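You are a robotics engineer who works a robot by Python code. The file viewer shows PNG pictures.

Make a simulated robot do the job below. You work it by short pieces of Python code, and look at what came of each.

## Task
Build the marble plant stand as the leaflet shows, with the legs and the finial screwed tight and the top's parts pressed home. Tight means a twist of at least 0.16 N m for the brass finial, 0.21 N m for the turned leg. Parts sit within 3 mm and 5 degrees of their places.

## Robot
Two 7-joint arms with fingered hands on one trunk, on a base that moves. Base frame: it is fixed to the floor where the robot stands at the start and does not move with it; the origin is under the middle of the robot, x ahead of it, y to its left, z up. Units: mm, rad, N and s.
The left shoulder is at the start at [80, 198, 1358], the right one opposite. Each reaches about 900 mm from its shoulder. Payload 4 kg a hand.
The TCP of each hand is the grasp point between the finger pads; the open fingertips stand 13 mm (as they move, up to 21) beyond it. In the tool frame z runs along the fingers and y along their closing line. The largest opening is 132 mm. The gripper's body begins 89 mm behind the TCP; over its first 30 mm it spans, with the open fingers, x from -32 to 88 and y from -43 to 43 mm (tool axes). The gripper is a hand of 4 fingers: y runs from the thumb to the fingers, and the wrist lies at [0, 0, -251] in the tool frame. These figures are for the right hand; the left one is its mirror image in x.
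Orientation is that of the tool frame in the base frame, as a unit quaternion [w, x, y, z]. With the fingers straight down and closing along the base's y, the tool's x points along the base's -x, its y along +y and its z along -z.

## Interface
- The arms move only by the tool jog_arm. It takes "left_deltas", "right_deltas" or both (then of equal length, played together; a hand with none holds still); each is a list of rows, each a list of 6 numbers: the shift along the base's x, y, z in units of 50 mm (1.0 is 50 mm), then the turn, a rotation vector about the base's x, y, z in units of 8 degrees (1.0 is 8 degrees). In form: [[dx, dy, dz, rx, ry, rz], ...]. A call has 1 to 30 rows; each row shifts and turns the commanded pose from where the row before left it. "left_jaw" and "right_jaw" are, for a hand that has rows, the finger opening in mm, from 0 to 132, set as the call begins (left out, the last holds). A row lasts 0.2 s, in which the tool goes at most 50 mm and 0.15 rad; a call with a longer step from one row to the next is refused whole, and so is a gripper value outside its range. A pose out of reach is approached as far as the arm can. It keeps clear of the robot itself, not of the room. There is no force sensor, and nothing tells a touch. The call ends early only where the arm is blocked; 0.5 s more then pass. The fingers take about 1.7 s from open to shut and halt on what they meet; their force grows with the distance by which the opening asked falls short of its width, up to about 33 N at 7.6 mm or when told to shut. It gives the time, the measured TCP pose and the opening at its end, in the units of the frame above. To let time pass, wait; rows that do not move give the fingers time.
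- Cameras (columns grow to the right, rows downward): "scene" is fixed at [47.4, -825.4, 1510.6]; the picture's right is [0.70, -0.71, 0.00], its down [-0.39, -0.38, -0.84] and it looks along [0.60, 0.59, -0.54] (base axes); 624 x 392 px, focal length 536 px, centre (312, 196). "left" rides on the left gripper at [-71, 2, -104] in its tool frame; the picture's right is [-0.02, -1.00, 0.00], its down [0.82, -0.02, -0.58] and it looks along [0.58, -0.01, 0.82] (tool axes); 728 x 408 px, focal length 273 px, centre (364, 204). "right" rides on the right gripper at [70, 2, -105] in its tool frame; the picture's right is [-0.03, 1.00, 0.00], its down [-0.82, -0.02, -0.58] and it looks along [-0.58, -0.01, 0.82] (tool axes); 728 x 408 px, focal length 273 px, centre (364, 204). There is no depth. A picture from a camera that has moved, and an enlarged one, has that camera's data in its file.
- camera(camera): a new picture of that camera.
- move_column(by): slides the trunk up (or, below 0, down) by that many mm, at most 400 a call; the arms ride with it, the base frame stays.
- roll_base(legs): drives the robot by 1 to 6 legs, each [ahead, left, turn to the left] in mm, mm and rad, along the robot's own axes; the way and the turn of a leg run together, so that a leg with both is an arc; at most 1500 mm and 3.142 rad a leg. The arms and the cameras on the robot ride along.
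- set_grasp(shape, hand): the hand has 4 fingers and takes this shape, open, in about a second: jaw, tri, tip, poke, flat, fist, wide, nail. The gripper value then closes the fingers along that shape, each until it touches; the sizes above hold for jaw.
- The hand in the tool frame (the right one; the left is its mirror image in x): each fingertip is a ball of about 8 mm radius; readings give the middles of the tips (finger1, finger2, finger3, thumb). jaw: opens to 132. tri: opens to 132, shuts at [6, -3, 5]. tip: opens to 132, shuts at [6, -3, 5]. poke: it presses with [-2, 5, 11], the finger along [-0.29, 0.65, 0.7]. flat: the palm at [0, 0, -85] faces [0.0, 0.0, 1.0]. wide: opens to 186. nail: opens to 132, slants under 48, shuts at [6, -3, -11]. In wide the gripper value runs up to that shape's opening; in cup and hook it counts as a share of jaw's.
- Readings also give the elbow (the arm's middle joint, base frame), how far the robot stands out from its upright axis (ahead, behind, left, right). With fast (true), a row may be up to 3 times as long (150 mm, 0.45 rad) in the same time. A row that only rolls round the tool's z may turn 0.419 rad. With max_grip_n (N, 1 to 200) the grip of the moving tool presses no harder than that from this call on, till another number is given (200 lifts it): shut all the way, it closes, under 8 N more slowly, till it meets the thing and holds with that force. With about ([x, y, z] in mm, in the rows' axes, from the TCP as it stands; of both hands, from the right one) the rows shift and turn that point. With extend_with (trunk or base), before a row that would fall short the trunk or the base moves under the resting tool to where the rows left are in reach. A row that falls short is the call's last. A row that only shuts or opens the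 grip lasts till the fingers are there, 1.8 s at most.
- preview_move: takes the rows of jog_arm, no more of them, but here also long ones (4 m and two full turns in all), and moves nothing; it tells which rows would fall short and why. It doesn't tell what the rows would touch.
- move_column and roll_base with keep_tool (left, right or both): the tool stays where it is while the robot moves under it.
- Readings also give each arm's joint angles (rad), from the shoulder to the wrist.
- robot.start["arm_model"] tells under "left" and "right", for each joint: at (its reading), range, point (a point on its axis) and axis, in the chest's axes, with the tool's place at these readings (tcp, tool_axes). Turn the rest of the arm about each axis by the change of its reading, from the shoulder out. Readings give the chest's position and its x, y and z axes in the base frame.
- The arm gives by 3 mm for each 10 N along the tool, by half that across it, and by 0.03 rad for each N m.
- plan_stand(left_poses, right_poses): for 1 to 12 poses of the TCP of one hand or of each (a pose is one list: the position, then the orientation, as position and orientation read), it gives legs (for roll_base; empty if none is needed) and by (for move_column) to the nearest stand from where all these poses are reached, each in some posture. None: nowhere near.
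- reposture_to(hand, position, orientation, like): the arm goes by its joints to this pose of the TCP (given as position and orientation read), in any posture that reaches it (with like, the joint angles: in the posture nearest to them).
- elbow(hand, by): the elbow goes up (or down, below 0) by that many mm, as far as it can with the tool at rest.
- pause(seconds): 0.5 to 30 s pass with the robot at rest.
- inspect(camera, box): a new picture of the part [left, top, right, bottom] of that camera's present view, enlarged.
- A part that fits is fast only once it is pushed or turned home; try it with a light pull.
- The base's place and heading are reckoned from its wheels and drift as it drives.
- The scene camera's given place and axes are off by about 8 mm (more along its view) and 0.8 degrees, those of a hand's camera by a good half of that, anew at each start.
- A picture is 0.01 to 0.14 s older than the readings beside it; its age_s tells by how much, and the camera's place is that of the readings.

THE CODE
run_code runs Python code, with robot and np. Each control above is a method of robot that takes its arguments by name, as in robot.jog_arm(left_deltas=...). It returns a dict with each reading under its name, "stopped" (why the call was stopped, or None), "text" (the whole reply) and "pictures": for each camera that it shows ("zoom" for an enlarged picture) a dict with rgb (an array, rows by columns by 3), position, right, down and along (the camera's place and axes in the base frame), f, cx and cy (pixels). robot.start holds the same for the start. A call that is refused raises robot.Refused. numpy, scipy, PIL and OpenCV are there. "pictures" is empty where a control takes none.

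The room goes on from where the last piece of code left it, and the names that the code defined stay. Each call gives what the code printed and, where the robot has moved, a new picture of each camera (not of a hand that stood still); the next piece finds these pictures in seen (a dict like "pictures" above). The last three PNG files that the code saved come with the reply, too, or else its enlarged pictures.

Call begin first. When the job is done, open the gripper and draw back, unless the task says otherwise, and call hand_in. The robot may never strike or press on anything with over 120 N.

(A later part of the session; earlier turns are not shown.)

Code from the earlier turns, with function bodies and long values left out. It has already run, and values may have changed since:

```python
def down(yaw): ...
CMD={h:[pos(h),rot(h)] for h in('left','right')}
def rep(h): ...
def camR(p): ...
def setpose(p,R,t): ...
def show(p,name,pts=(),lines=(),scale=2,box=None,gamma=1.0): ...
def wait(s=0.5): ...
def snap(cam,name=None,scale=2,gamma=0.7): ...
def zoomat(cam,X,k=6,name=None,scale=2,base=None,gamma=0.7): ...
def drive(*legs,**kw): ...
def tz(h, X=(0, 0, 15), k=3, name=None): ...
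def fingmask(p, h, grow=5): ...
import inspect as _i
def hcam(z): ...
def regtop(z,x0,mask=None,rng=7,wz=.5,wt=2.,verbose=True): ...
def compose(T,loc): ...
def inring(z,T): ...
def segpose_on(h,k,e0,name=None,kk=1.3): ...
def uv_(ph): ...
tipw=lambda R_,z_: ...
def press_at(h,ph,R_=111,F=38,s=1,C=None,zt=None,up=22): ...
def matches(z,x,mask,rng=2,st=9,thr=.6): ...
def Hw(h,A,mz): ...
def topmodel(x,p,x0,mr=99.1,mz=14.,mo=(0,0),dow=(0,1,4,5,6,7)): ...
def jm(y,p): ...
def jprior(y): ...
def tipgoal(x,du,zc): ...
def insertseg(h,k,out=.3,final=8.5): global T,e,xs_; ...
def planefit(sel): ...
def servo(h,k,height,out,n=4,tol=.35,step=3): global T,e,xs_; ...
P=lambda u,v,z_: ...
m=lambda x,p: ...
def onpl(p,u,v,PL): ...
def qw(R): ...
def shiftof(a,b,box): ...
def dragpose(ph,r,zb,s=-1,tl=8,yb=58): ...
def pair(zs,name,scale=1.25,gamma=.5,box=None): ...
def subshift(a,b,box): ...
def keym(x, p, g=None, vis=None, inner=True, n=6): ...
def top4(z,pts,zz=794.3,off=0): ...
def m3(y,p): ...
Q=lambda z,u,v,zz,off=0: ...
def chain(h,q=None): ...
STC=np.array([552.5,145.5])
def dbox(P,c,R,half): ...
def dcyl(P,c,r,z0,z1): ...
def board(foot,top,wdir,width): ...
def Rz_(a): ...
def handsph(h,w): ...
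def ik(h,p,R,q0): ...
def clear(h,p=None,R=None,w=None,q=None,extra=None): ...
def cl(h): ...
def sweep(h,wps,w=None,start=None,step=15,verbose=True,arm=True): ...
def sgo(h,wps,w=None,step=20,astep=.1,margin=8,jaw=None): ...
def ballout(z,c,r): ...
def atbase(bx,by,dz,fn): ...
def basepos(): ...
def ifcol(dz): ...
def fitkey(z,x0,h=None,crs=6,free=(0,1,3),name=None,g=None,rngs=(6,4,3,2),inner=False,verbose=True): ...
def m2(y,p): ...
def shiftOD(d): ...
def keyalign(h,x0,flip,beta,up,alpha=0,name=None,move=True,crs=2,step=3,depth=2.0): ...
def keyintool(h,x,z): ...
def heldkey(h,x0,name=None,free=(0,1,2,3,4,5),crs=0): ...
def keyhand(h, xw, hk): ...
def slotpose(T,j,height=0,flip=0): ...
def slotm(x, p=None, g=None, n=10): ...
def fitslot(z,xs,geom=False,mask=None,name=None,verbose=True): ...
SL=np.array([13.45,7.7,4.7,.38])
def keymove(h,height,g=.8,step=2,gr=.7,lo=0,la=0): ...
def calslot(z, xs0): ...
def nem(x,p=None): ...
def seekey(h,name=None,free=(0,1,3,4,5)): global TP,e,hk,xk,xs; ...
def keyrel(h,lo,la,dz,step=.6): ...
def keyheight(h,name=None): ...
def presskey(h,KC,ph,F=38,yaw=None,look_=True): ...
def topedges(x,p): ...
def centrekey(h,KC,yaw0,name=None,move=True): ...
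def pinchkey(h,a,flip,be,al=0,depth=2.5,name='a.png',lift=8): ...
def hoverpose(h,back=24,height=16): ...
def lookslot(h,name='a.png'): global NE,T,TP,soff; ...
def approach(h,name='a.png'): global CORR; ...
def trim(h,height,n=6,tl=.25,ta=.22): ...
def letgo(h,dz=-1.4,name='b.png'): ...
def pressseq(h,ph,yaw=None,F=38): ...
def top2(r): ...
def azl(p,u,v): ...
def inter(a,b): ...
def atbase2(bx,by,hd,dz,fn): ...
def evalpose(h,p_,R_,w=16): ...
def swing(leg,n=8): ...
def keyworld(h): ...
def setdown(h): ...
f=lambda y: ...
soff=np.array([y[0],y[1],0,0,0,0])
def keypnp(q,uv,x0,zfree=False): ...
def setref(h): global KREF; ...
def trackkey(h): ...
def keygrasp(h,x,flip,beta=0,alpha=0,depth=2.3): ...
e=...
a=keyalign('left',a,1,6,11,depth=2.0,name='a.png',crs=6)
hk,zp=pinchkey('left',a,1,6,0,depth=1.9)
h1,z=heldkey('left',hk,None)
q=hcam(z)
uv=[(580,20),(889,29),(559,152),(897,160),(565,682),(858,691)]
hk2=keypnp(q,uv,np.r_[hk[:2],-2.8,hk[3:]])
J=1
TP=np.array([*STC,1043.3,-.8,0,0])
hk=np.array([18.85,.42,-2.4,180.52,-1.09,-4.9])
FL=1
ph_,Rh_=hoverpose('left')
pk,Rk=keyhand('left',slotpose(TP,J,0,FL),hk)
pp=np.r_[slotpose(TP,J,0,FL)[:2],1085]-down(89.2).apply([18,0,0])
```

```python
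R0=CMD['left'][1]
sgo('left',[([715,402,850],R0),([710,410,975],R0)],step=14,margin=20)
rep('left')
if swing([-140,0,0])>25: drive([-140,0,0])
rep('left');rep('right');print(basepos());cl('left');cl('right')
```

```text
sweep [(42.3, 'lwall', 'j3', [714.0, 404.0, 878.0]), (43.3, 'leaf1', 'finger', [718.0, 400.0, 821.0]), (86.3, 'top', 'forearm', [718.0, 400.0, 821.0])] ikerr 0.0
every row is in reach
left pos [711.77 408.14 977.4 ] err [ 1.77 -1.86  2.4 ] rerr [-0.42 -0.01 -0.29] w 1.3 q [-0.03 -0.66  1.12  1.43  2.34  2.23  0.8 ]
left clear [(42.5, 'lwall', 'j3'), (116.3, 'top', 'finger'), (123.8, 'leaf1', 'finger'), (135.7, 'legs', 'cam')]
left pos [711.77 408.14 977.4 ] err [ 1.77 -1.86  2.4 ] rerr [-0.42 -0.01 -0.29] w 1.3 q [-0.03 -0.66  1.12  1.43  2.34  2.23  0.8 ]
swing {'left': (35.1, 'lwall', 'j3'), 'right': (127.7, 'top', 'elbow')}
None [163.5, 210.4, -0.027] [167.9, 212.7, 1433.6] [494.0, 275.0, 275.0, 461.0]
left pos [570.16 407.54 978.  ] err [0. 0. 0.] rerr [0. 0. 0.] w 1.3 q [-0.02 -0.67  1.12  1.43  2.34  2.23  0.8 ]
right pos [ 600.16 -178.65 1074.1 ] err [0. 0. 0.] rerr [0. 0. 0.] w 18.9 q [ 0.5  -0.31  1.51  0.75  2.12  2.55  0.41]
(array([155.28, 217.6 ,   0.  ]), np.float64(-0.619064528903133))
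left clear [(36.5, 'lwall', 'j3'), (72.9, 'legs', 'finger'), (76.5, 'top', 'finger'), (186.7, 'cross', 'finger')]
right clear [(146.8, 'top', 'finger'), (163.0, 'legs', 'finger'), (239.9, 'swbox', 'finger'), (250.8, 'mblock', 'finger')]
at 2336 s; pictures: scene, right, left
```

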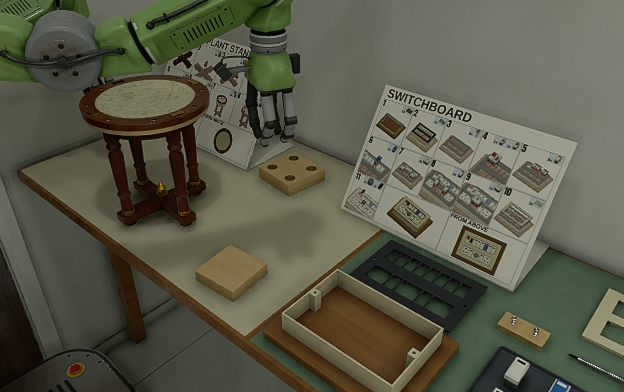

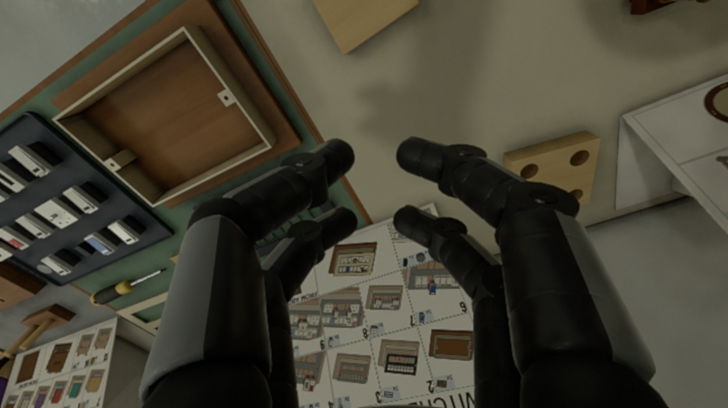

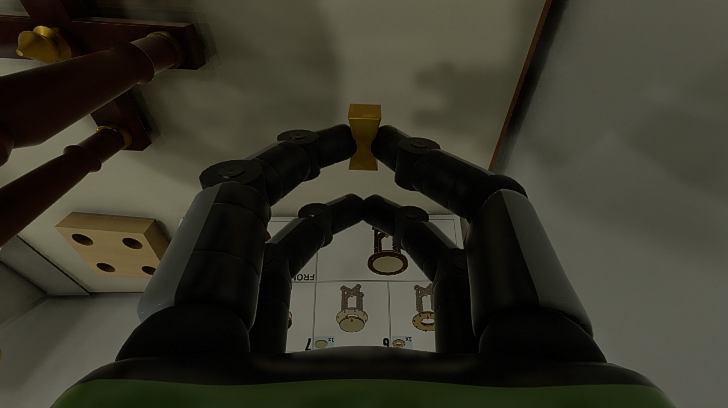

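```python
sgo('left',[([670,400,1030],Rh_),([695,385,1128],Rh_)],step=14,margin=20)
rep('left')
if swing([-85,-80,0.01])>25: drive([-85,-80,0.01])
rep('left');rep('right');print(basepos());cl('left');cl('right')
```

```text
sweep [(37.0, 'lwall', 'j3', [583.0, 407.0, 985.0]), (72.9, 'legs', 'finger', [583.0, 407.0, 985.0]), (75.7, 'top', 'finger', [583.0, 407.0, 985.0])] ikerr 0.0
every row is in reach
left pos [ 696.14  384.98 1126.1 ] err [ 1.14 -0.02 -1.9 ] rerr [-0.08 -0.05  0.18] w 1.3 q [-0.05 -0.12  1.43  0.78  2.03  2.68  0.48]
left clear [(42.9, 'lwall', 'j3'), (126.9, 'top', 'finger'), (173.0, 'legs', 'finger'), (210.5, 'leaf1', 'finger')]
left pos [ 696.14  384.98 1126.1 ] err [ 1.14 -0.02 -1.9 ] rerr [-0.08 -0.05  0.18] w 1.3 q [-0.05 -0.12  1.43  0.78  2.03  2.68  0.48]
swing {'left': (45.2, 'lwall', 'j3'), 'right': (146.2, 'top', 'finger')}
None [80.4, 135.2, -0.015] [80.1, 133.4, 1432.7] [572.0, 275.0, 275.0, 461.0]
left pos [ 606.46  309.02 1128.  ] err [0. 0. 0.] rerr [0. 0. 0.] w 1.0 q [-0.05 -0.13  1.44  0.78  2.02  2.68  0.48]
right pos [ 515.8  -256.42 1071.9 ] err [0. 0. 0.] rerr [0. 0. 0.] w 18.9 q [ 0.5  -0.32  1.51  0.76  2.12  2.55  0.41]
(array([ 73.41, 141.06,   0.  ]), np.float64(0.06848482525385484))
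left clear [(60.6, 'top', 'finger'), (107.2, 'legs', 'finger'), (118.4, 'lwall', 'j3'), (294.4, 'leaf1', 'finger')]
right clear [(218.1, 'top', 'finger'), (218.3, 'swbox', 'finger'), (231.0, 'legs', 'finger'), (249.3, 'mblock', 'finger')]
at 2343 s; pictures: scene, right, left
```

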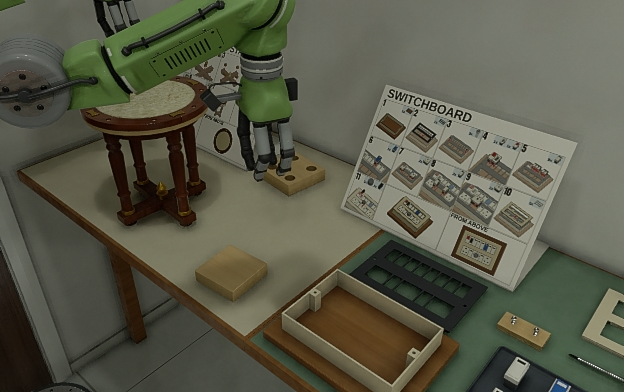

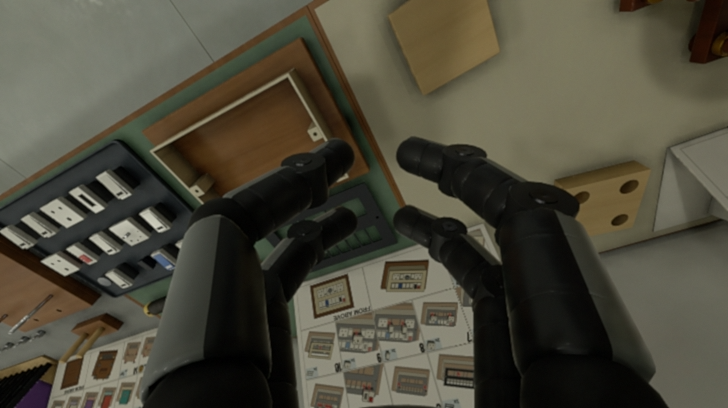

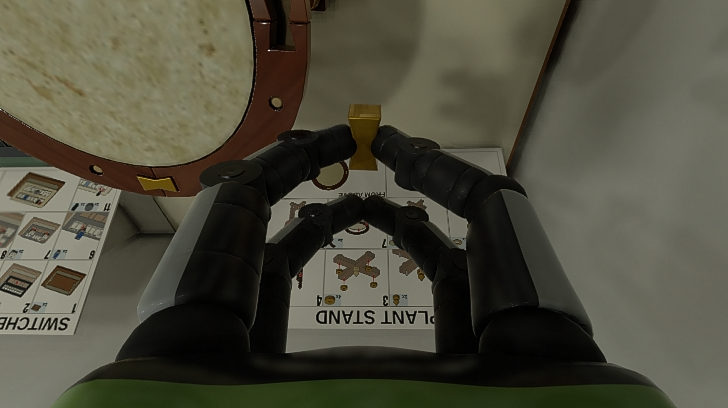

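```python
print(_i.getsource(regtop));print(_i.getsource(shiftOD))
sgo('left',[([572,262,1124],Rh_)],step=10,margin=20);wait(.8)
p=snap('left');T=regtop(p,TP,fingmask(p,'left',3),rng=20);T=regtop(p,T,fingmask(p,'left',3));print(T)
show(p,'a.png',gamma=.6,lines=slotm(slotpose(T,J,-15,FL),p,None))
print(trackkey('left').round(2))
```

```text
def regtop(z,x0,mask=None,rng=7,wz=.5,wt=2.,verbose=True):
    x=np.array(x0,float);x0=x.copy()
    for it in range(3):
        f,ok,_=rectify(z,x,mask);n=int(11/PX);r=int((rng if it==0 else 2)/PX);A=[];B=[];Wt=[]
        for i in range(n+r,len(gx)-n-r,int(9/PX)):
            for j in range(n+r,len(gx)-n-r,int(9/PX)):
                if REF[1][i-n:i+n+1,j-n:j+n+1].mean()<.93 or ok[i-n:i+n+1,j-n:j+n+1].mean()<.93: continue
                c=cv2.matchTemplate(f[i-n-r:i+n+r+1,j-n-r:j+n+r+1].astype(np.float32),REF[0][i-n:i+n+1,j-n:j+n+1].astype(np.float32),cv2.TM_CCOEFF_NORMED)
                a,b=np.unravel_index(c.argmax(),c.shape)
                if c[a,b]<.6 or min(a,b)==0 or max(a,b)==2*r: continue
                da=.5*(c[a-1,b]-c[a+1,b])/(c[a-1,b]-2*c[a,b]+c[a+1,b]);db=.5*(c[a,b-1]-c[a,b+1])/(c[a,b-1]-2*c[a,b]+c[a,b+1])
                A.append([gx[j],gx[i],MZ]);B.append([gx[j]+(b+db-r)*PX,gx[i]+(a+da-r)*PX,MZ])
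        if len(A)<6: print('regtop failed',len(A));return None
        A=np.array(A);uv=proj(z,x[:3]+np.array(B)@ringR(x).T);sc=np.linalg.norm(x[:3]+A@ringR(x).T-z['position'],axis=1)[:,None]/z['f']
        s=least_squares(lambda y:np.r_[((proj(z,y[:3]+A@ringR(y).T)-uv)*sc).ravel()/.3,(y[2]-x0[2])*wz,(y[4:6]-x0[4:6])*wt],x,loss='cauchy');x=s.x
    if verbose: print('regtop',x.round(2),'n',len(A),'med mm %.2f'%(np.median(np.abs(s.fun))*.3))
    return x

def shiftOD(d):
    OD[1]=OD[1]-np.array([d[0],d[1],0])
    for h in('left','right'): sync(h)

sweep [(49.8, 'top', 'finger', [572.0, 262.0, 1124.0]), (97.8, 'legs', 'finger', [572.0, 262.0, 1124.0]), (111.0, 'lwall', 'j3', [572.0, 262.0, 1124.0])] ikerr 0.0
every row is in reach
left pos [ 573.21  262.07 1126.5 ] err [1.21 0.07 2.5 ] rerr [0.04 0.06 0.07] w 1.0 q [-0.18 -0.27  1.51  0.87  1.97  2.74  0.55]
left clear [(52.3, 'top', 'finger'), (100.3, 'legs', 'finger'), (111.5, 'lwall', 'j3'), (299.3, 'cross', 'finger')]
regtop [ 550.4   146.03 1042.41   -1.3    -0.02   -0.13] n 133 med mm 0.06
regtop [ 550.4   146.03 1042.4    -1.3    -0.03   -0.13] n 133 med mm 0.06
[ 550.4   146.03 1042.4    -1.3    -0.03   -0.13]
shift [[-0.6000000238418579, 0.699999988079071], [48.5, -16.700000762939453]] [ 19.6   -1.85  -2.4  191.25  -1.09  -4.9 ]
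at 2346 s; pictures: scene, left, a.png
```

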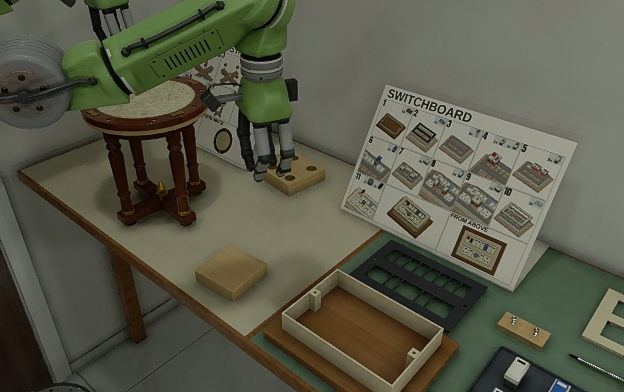

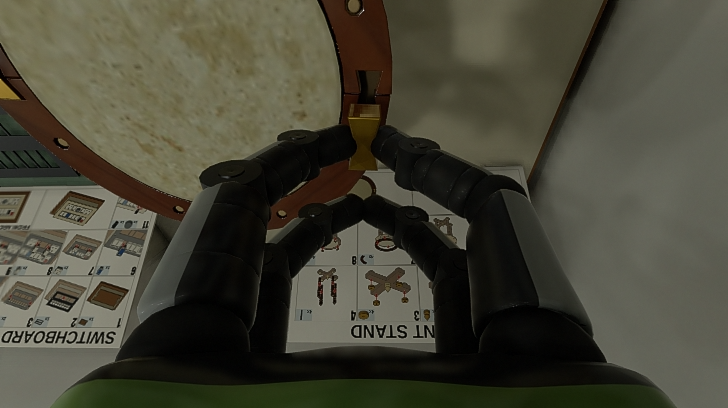

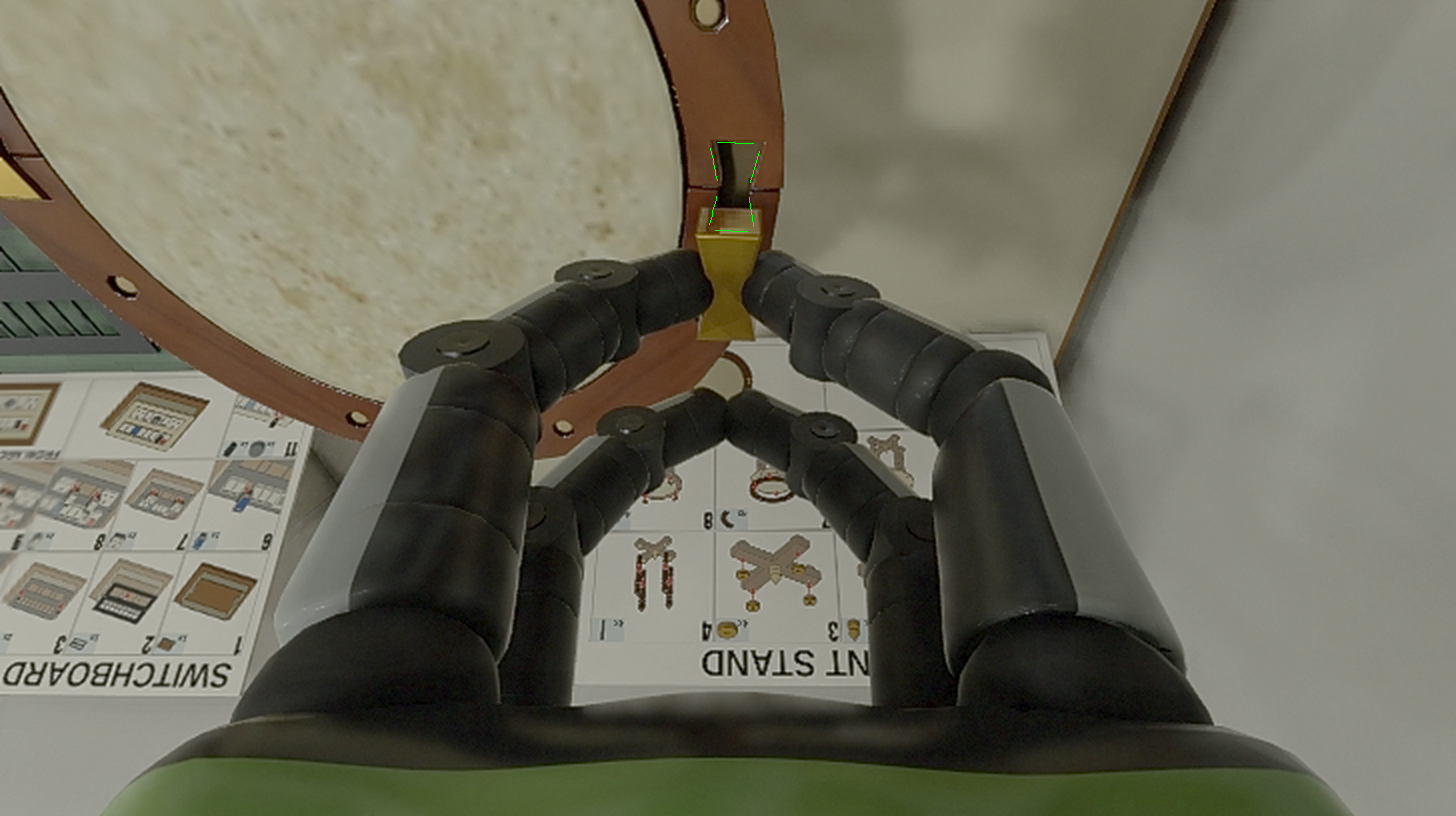

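```python
shiftOD(T[:2]-np.array(STC));TP=np.r_[STC,T[2],T[3],0,0]
ph_,Rh_=hoverpose('left');print(ph_)
sgo('left',[(ph_+[0,0,12],Rh_),(ph_,Rh_)],step=8,margin=12);wait(.8)
y=lookslot('left');print(y.round(2),SL)
z,t=tz('left',[-18,0,8],5);show(z,'b.png',gamma=.6)
```

```text
[ 597.68  259.62 1091.39]
sweep [(17.2, 'top', 'finger', [598.0, 260.0, 1091.0]), (65.7, 'legs', 'finger', [598.0, 260.0, 1091.0]), (113.6, 'lwall', 'j3', [583.0, 261.0, 1119.0])] ikerr 0.0
every row is in reach
left pos [ 597.35  259.2  1092.7 ] err [-0.33 -0.42  1.31] rerr [ 0.06 -0.17  0.12] w 1.0 q [-0.17 -0.17  1.33  0.9   2.1   2.58  0.66]
left clear [(18.5, 'top', 'finger'), (66.9, 'legs', 'finger'), (115.7, 'lwall', 'j3'), (265.6, 'cross', 'finger')]
regtop [ 551.58  145.97 1042.79   -1.41    0.02   -0.13] n 96 med mm 0.05
regtop [ 551.58  145.97 1042.79   -1.41    0.02   -0.13] n 96 med mm 0.05
fit [-0.23  0.46 -1.27 13.61  7.73  4.37] n 55 med 0.44
0 [-0.05  0.48] 0.02; 1 [-0.01  0.17] 0.05; 2 [-0.08] 0.12; 3 [0.07] 0.07; 4 [-0.12] 0.03; 
[-0.23  0.46 -1.27 13.61  7.73  4.37] [13.45  7.7   4.7   0.38]
at 2348 s; pictures: scene, left, a.png, b.png
```

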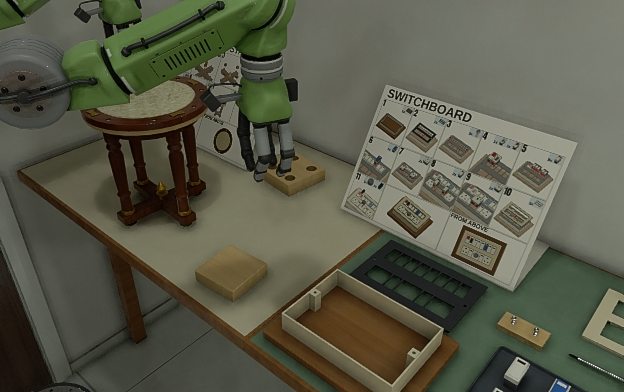

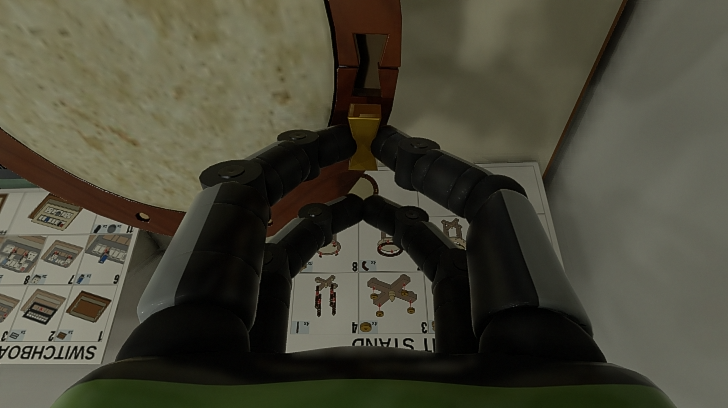

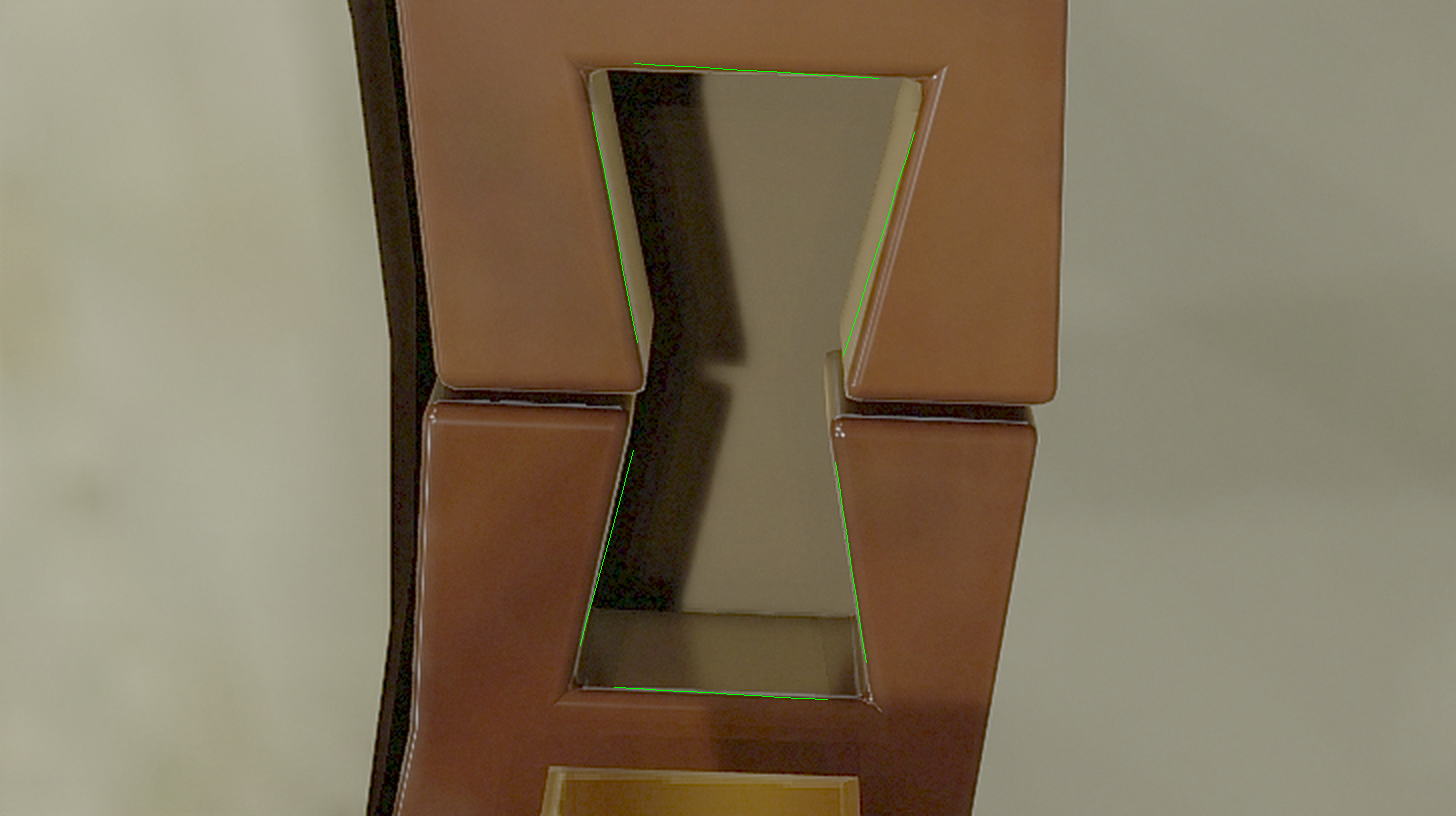

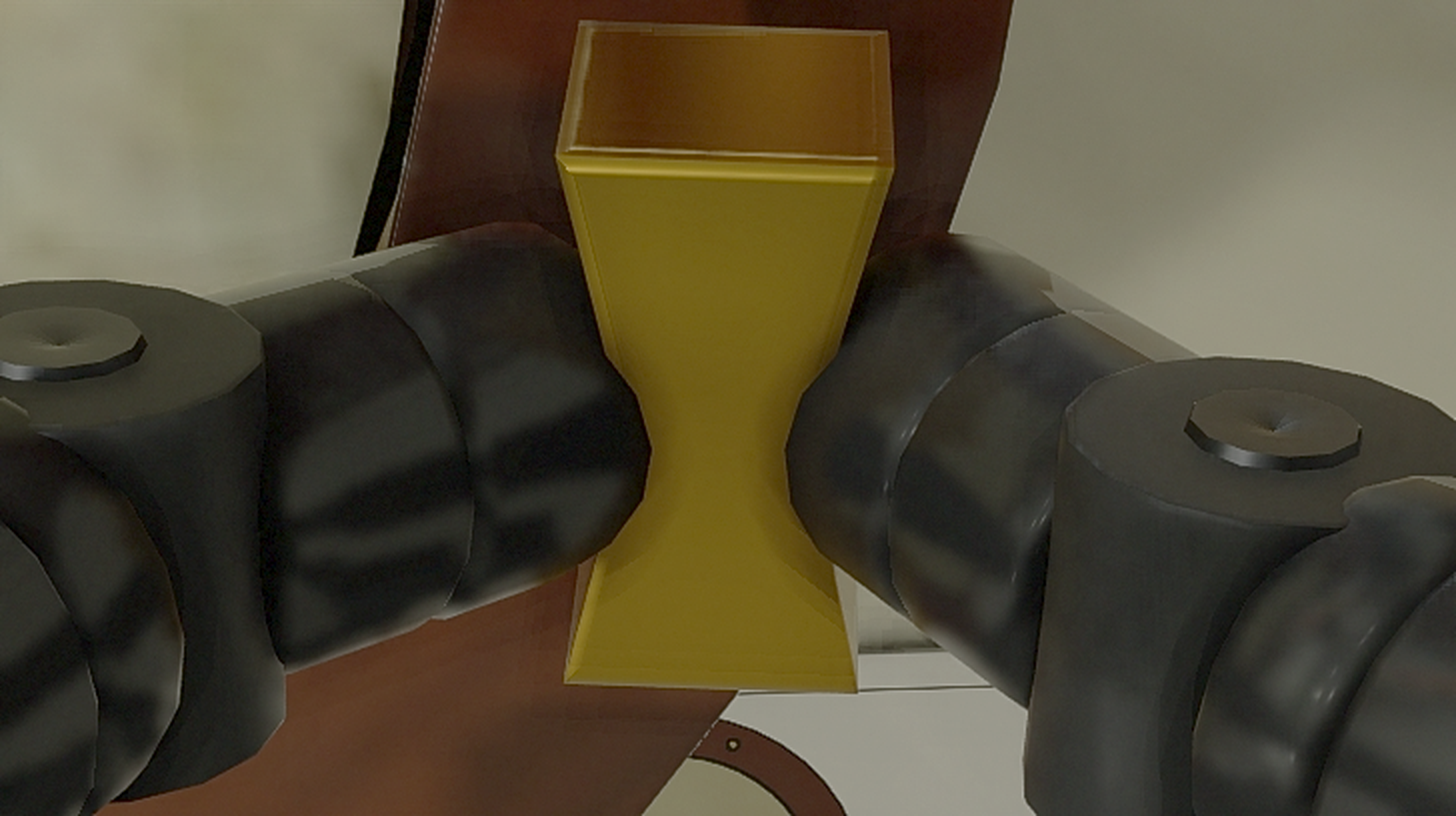

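```python
q=hcam(z);uv=[(580,20),(888,30),(555,153),(895,161),(563,683),(858,692)]
hk=keypnp(q,uv,hk);setref('left')
print(soff);soff[3]=-0.95
# re-take the near edges in the adjusted slot frame
p=snap('left');T=regtop(p,TP,fingmask(p,'left',3));x0=slotpose(T,J,-15,FL);z=zoomat('left',x0[:3],5);setpose(z,camR(p),p['position'])
NE=calslot(z,compose(x0,soff));NE=[NE[0]]+NE[2:]
CORR=np.zeros(4);seekey('left');keymove('left',7,g=1,step=6);seekey('left');keymove('left',4);seekey('left','a.png')
```

```text
[ 18.83   0.52  -2.39 180.66  -1.47  -4.85] 1.07
[-0.23  0.46  0.   -1.27  0.    0.  ]
regtop [ 551.54  146.04 1042.87   -1.41    0.06   -0.13] n 96 med mm 0.05
0 [-0.05  0.44] 0.02; 1 [-0.01  0.17] 0.06; 2 [-0.07] 0.11; 3 [0.11] 0.04; 4 [-0.13] 0.04; 
shift [[0.0, -0.0], [0.0, 0.0]] hk [ 18.83   0.51  -2.39 180.66  -1.47  -4.85] corr [0.   0.06 0.   0.01] | e long 24.53 lat -0.60 h 16.66 yaw 1.22 roll 0.40 pitch -0.19 | dz 1.2
shift [[-0.10000000149011612, 0.20000000298023224], [3208.39990234375, -9.800000190734863]] Traceback (most recent call last):
  File "code368", line 7, in <module>
    CORR=np.zeros(4);seekey('left');keymove('left',7,g=1,step=6);seekey('left');keymove('left',4);seekey('left','a.png')
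                                                                 ~~~~~~^^^^^^^^
  File "code23", line 34, in edgefit
    s=least_squares(f,x,loss='cauchy',f_scale=max(0.4,rng/6));x=s.x
  File "code23", line 32, in f
    r=np.concatenate([((proj(views[vi],M[vi][ci][k])-e)*nv).sum(1) for vi,ci,k,e,nv in data])
ValueError: need at least one array to concatenate
at 2350 s; pictures: scene, left, 3637_zoom.png, 3641_zoom.png, 3643_zoom.png
```

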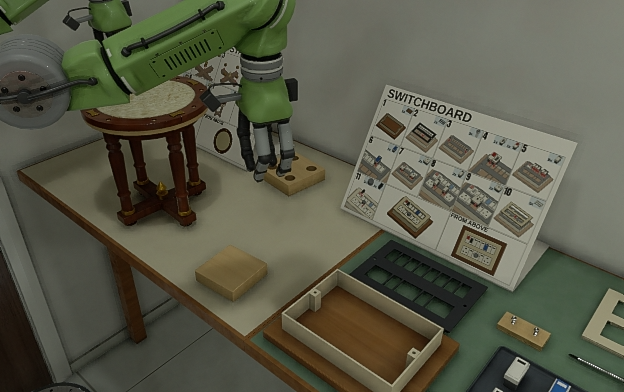

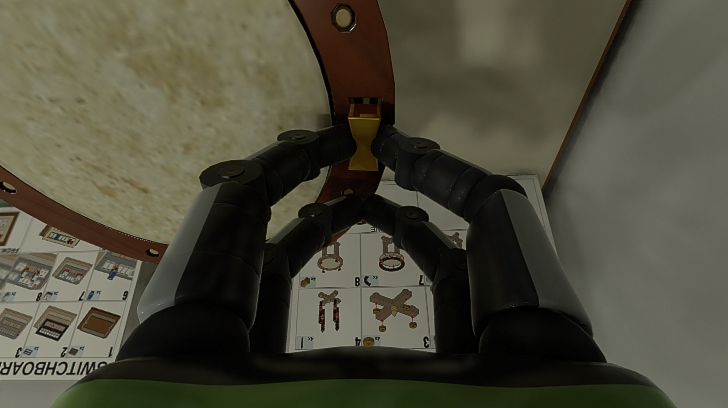

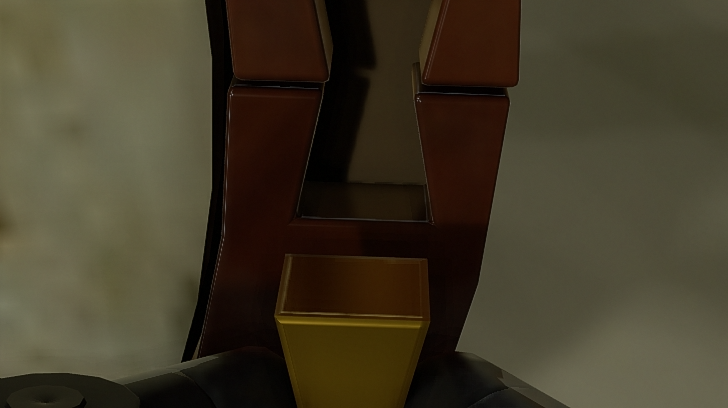

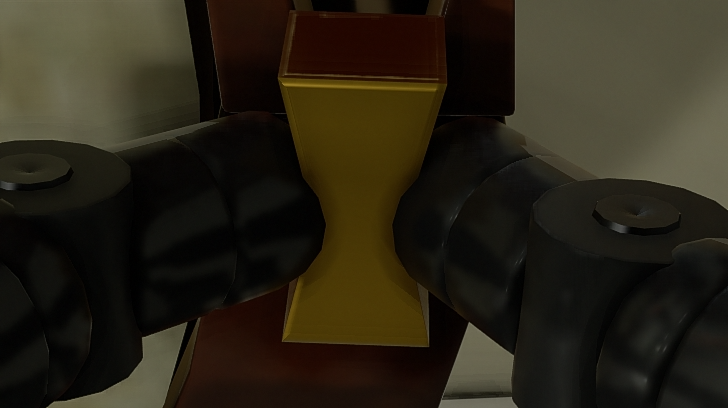

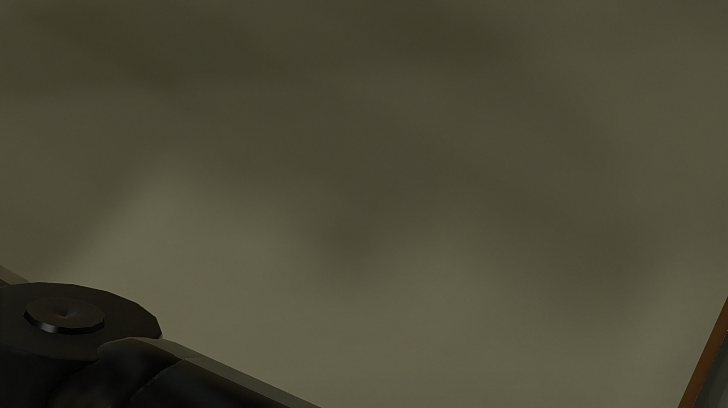

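```python
hk=KREF[1].copy()
z,t=tz('left',[-18,0,8],5);show(z,'b.png',gamma=.6)
setref('left');CORR=np.zeros(4);seekey('left','a.png')
```

```text
shift [[-0.0, -0.0], [0.0, 0.0]] hk [ 18.83   0.52  -2.39 180.66  -1.47  -4.85] corr [-0.1   0.1   0.    0.06] | e long 0.21 lat -0.10 h 6.13 yaw 0.17 roll 0.47 pitch -0.15 | dz 0.8
at 2350 s; pictures: b.png, a.png
```

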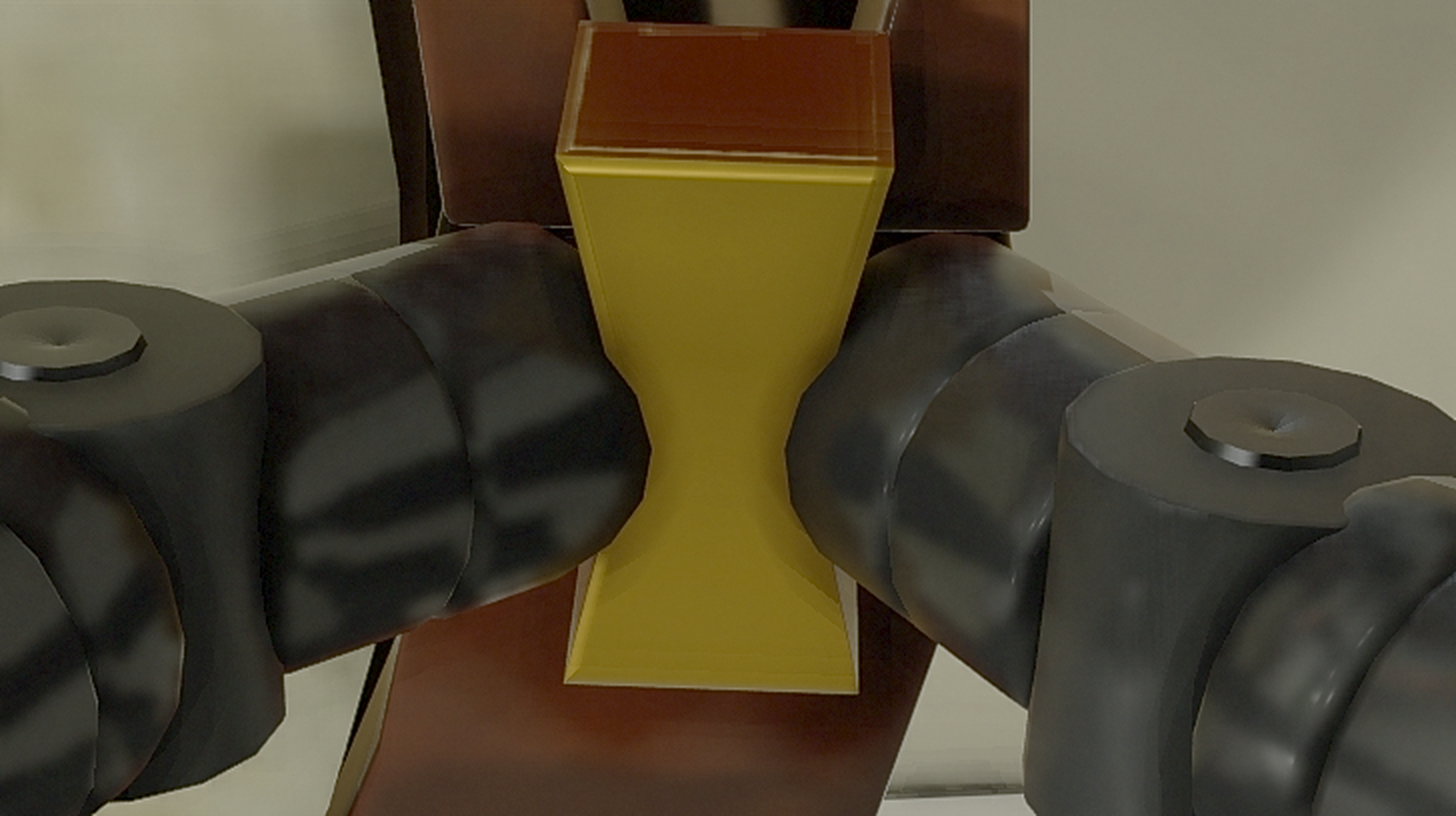

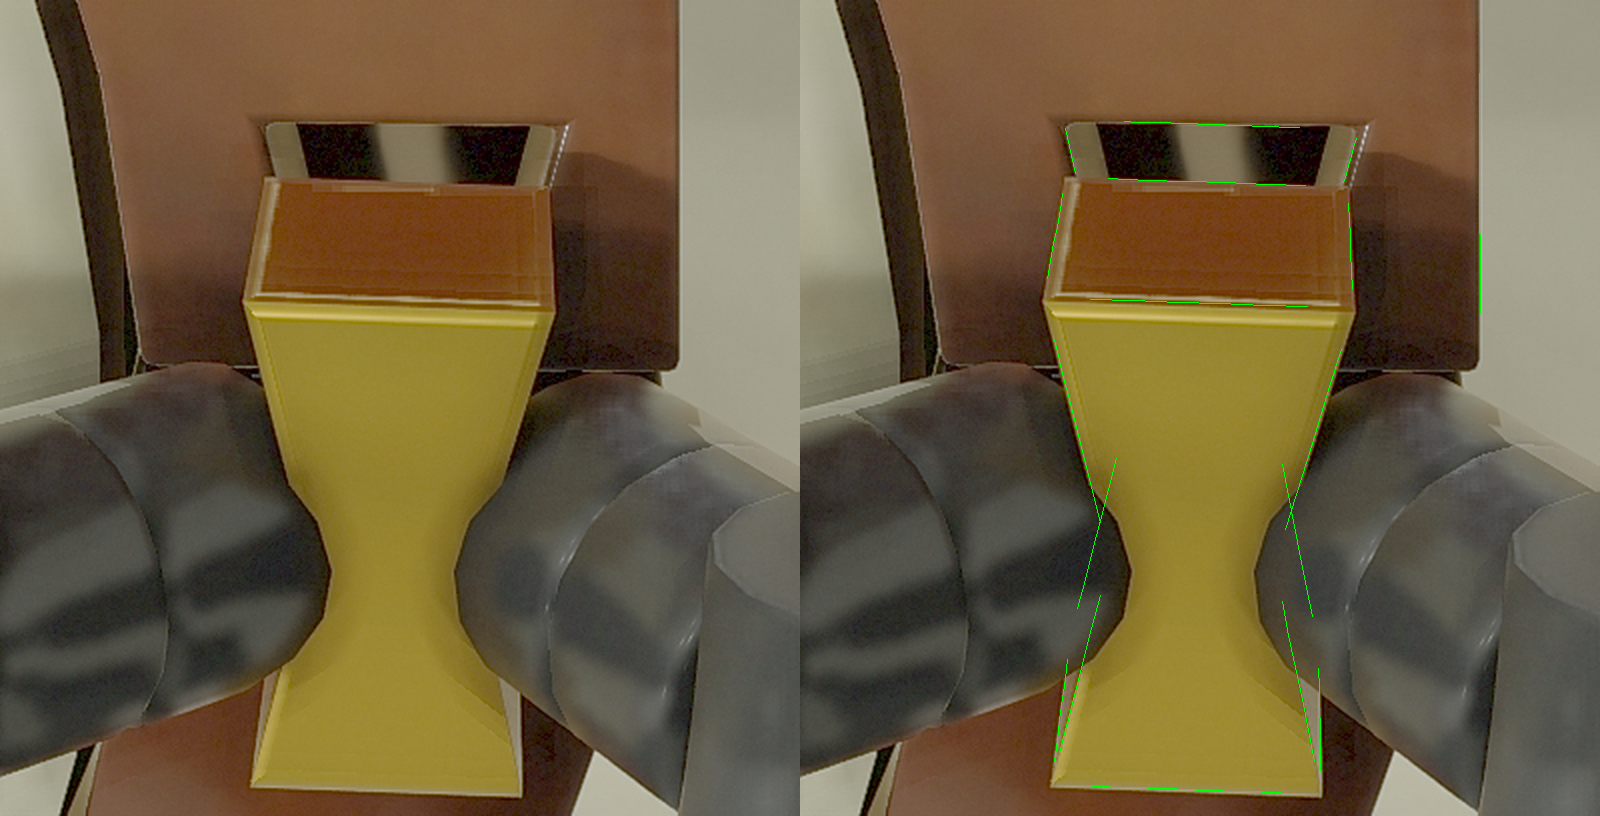

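```python
h='left'
keymove(h,4);seekey(h);keymove(h,2.2,step=1,g=.6);seekey(h)
print(trim(h,1.2,ta=.15));seekey(h,'a.png',low=True)
```

```text
shift [[-0.0, -0.0], [-0.10000000149011612, 0.0]] hk [ 18.83   0.52  -2.39 180.65  -1.47  -4.85] corr [-0.11  0.12  0.    0.04] | e long -0.74 lat -0.58 h 4.11 yaw 0.18 roll 0.13 pitch 0.25 | dz 1.3
shift [[-0.0, 0.0], [-0.10000000149011612, 0.0]] hk [ 18.83   0.52  -2.39 180.65  -1.47  -4.85] corr [-0.16 -0.04  0.    0.09] | e long -0.15 lat 0.18 h 1.88 yaw -0.37 roll -0.23 pitch -0.07 | dz 0.2
shift [[-0.0, -0.0], [-0.10000000149011612, 0.0]] hk [ 18.83   0.52  -2.39 180.65  -1.47  -4.85] corr [-0.15  0.04  0.    0.07] | e long 0.21 lat 0.26 h 1.33 yaw -0.35 roll -0.20 pitch -0.04 | dz -0.5
shift [[-0.0, -0.0], [-0.10000000149011612, 0.10000000149011612]] hk [ 18.83   0.52  -2.39 180.65  -1.47  -4.85] corr [ 0.   -0.01  0.    0.  ] | e long 0.27 lat 0.28 h 1.27 yaw -0.35 roll -0.20 pitch -0.08 | dz -0.5
shift [[-0.0, -0.0], [-0.10000000149011612, 0.0]] hk [ 18.83   0.52  -2.39 180.65  -1.47  -4.85] corr [0.   0.01 0.   0.  ] | e long 0.27 lat 0.28 h 1.31 yaw -0.35 roll -0.19 pitch -0.05 | dz -0.5
shift [[-0.0, -0.0], [-0.10000000149011612, 0.10000000149011612]] hk [ 18.83   0.52  -2.39 180.65  -1.47  -4.85] corr [ 0.   -0.02  0.    0.  ] | e long -0.59 lat 0.27 h 0.51 yaw -0.36 roll -0.22 pitch -0.04 | dz -1.0
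shift [[-0.0, -0.0], [-0.10000000149011612, 0.0]] hk [ 18.83   0.52  -2.39 180.63  -1.47  -4.85] corr [ 0.   -0.04  0.    0.  ] | e long -0.79 lat -0.36 h 1.86 yaw -0.37 roll -0.20 pitch -0.08 | dz 0.5
shift [[-0.0, 0.0], [-0.10000000149011612, 0.10000000149011612]] hk [ 18.83   0.52  -2.39 180.65  -1.47  -4.85] corr [-0.12  0.02  0.    0.22] | e long 0.57 lat -0.33 h 1.68 yaw -0.49 roll -0.21 pitch -0.05 | dz 0.5
False
shift [[-0.0, 0.0], [-0.10000000149011612, 0.10000000149011612]] hk [ 18.83   0.52  -2.39 180.65  -1.47  -4.85] corr [0.   0.06 0.   0.  ] | e long 0.59 lat -0.34 h 1.75 yaw -0.50 roll -0.18 pitch -0.07 | dz 0.5
at 2359 s; pictures: scene, left, a.png
```

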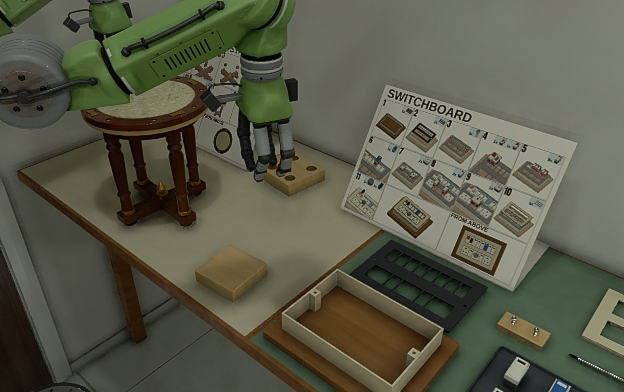

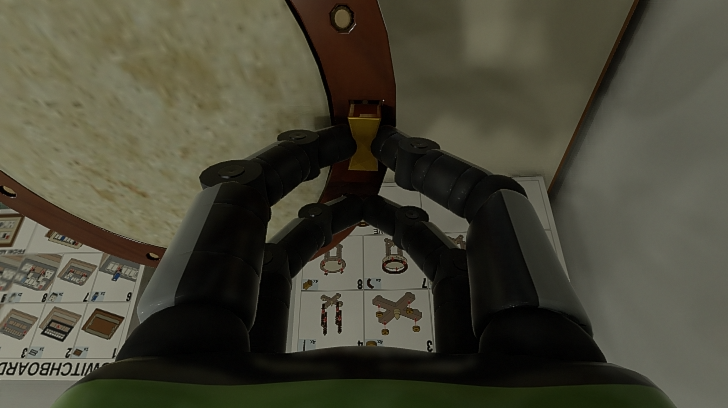

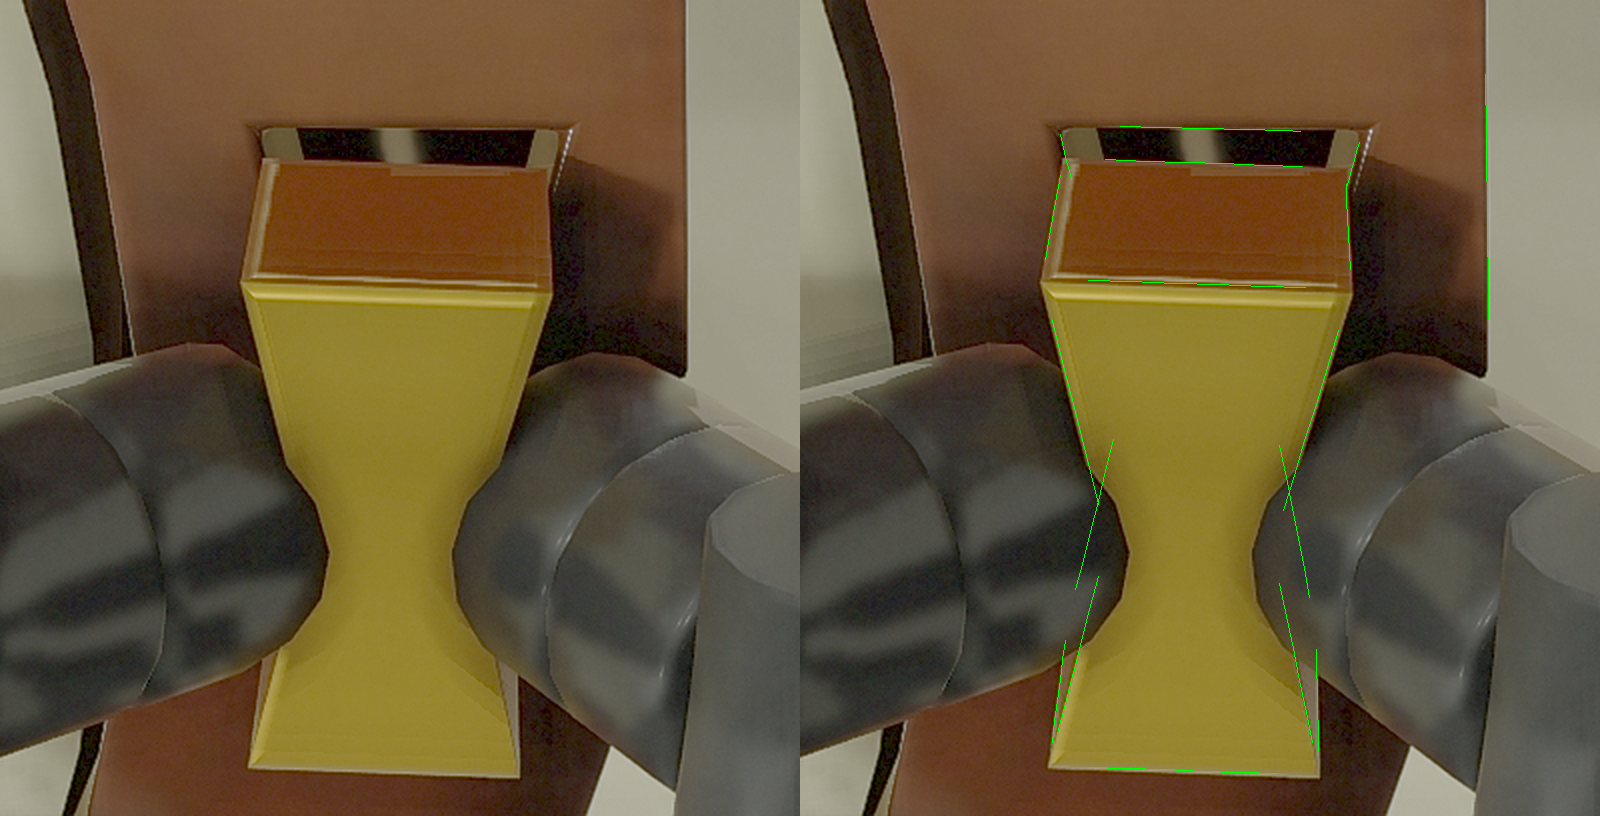

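```python
keymove(h,1.5,g=.3,step=.6,gr=.6);seekey(h)
keyrel(h,-np.clip(e[0],-.3,.3)*.3,-e[1]*.3,-.1);seekey(h,'a.png')
```

```text
shift [[-0.0, 0.0], [-0.10000000149011612, 0.10000000149011612]] hk [ 18.83   0.52  -2.39 180.65  -1.47  -4.85] corr [-0.14  0.05  0.   -0.11] | e long 0.16 lat -0.35 h 1.41 yaw 0.34 roll -0.14 pitch -0.03 | dz -0.1
shift [[-0.0, -0.0], [-0.0, 0.10000000149011612]] hk [ 18.83   0.52  -2.39 180.66  -1.47  -4.85] corr [-0.12  0.08  0.    0.12] | e long -0.07 lat 0.35 h 0.66 yaw 0.10 roll -0.16 pitch -0.02 | dz 0.6
at 2361 s; pictures: scene, a.png
```

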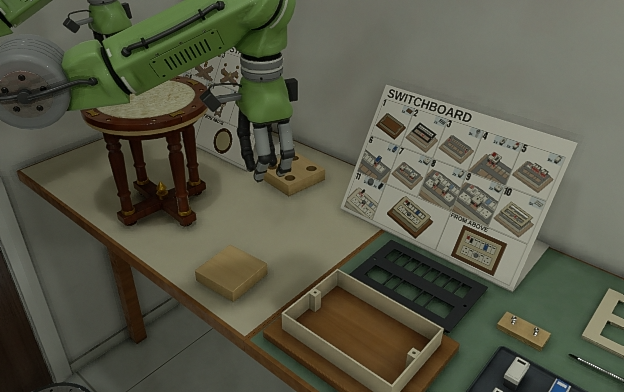

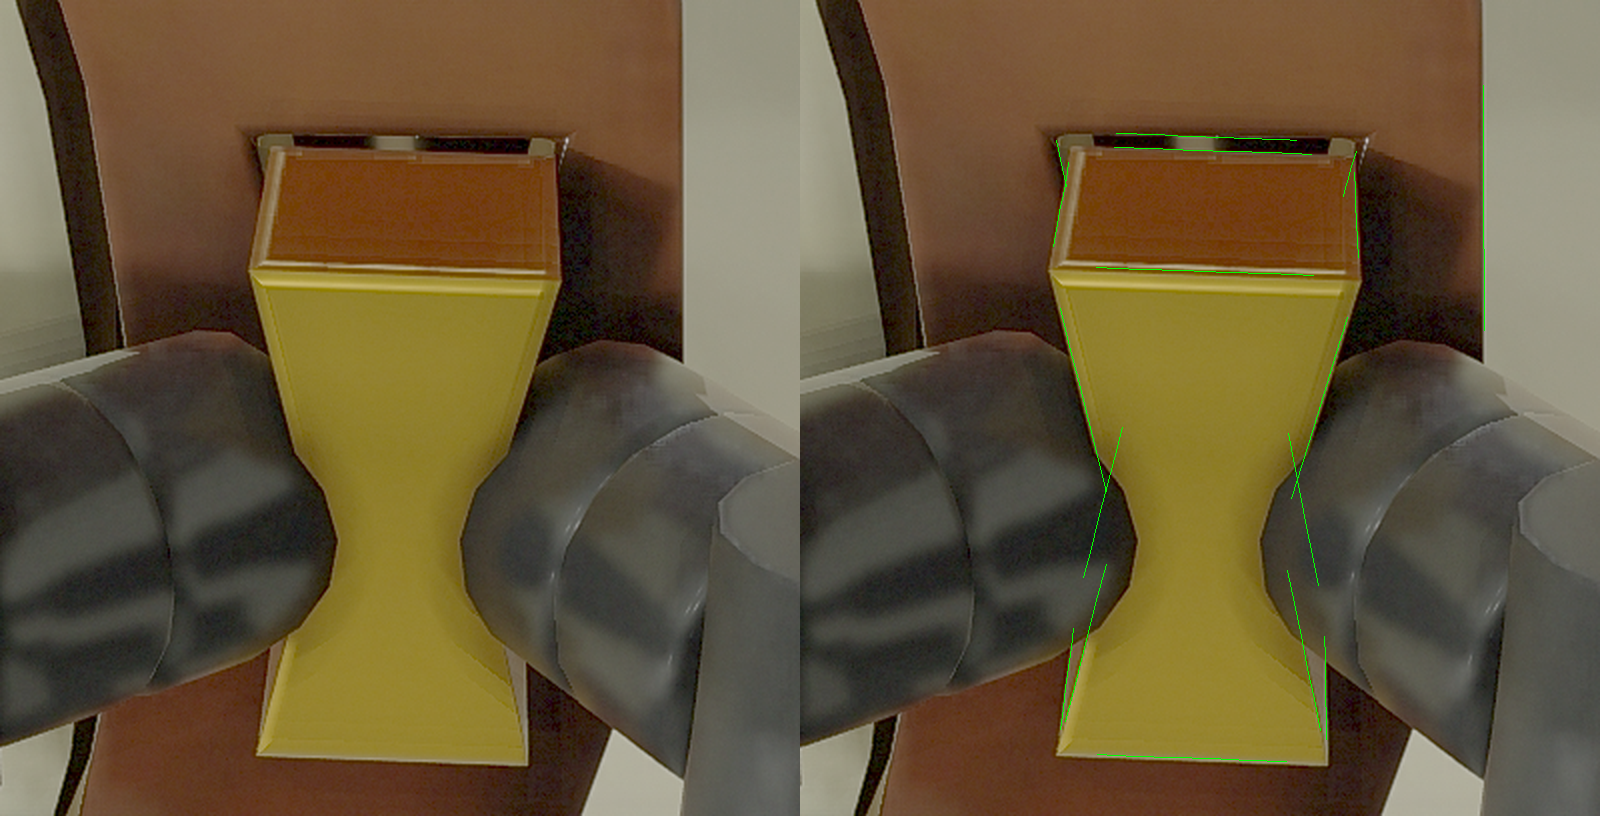

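```python
keyrel(h,0,.38,.3);seekey(h,low=True)
keyrel(h,0,-.1,-.15);seekey(h,'a.png',low=True)
```

```text
shift [[-0.0, 0.0], [0.0, 0.10000000149011612]] hk [ 18.83   0.52  -2.39 180.67  -1.47  -4.85] corr [0.   0.07 0.   0.  ] | e long -0.27 lat 1.13 h 1.04 yaw 0.13 roll -0.13 pitch -0.03 | dz -0.5
shift [[-0.0, 0.0], [-0.0, 0.10000000149011612]] hk [ 18.83   0.52  -2.39 180.66  -1.47  -4.85] corr [0.   0.05 0.   0.  ] | e long -0.42 lat 0.46 h 1.20 yaw 0.11 roll -0.18 pitch -0.01 | dz 0.4
at 2363 s; pictures: scene, a.png
```

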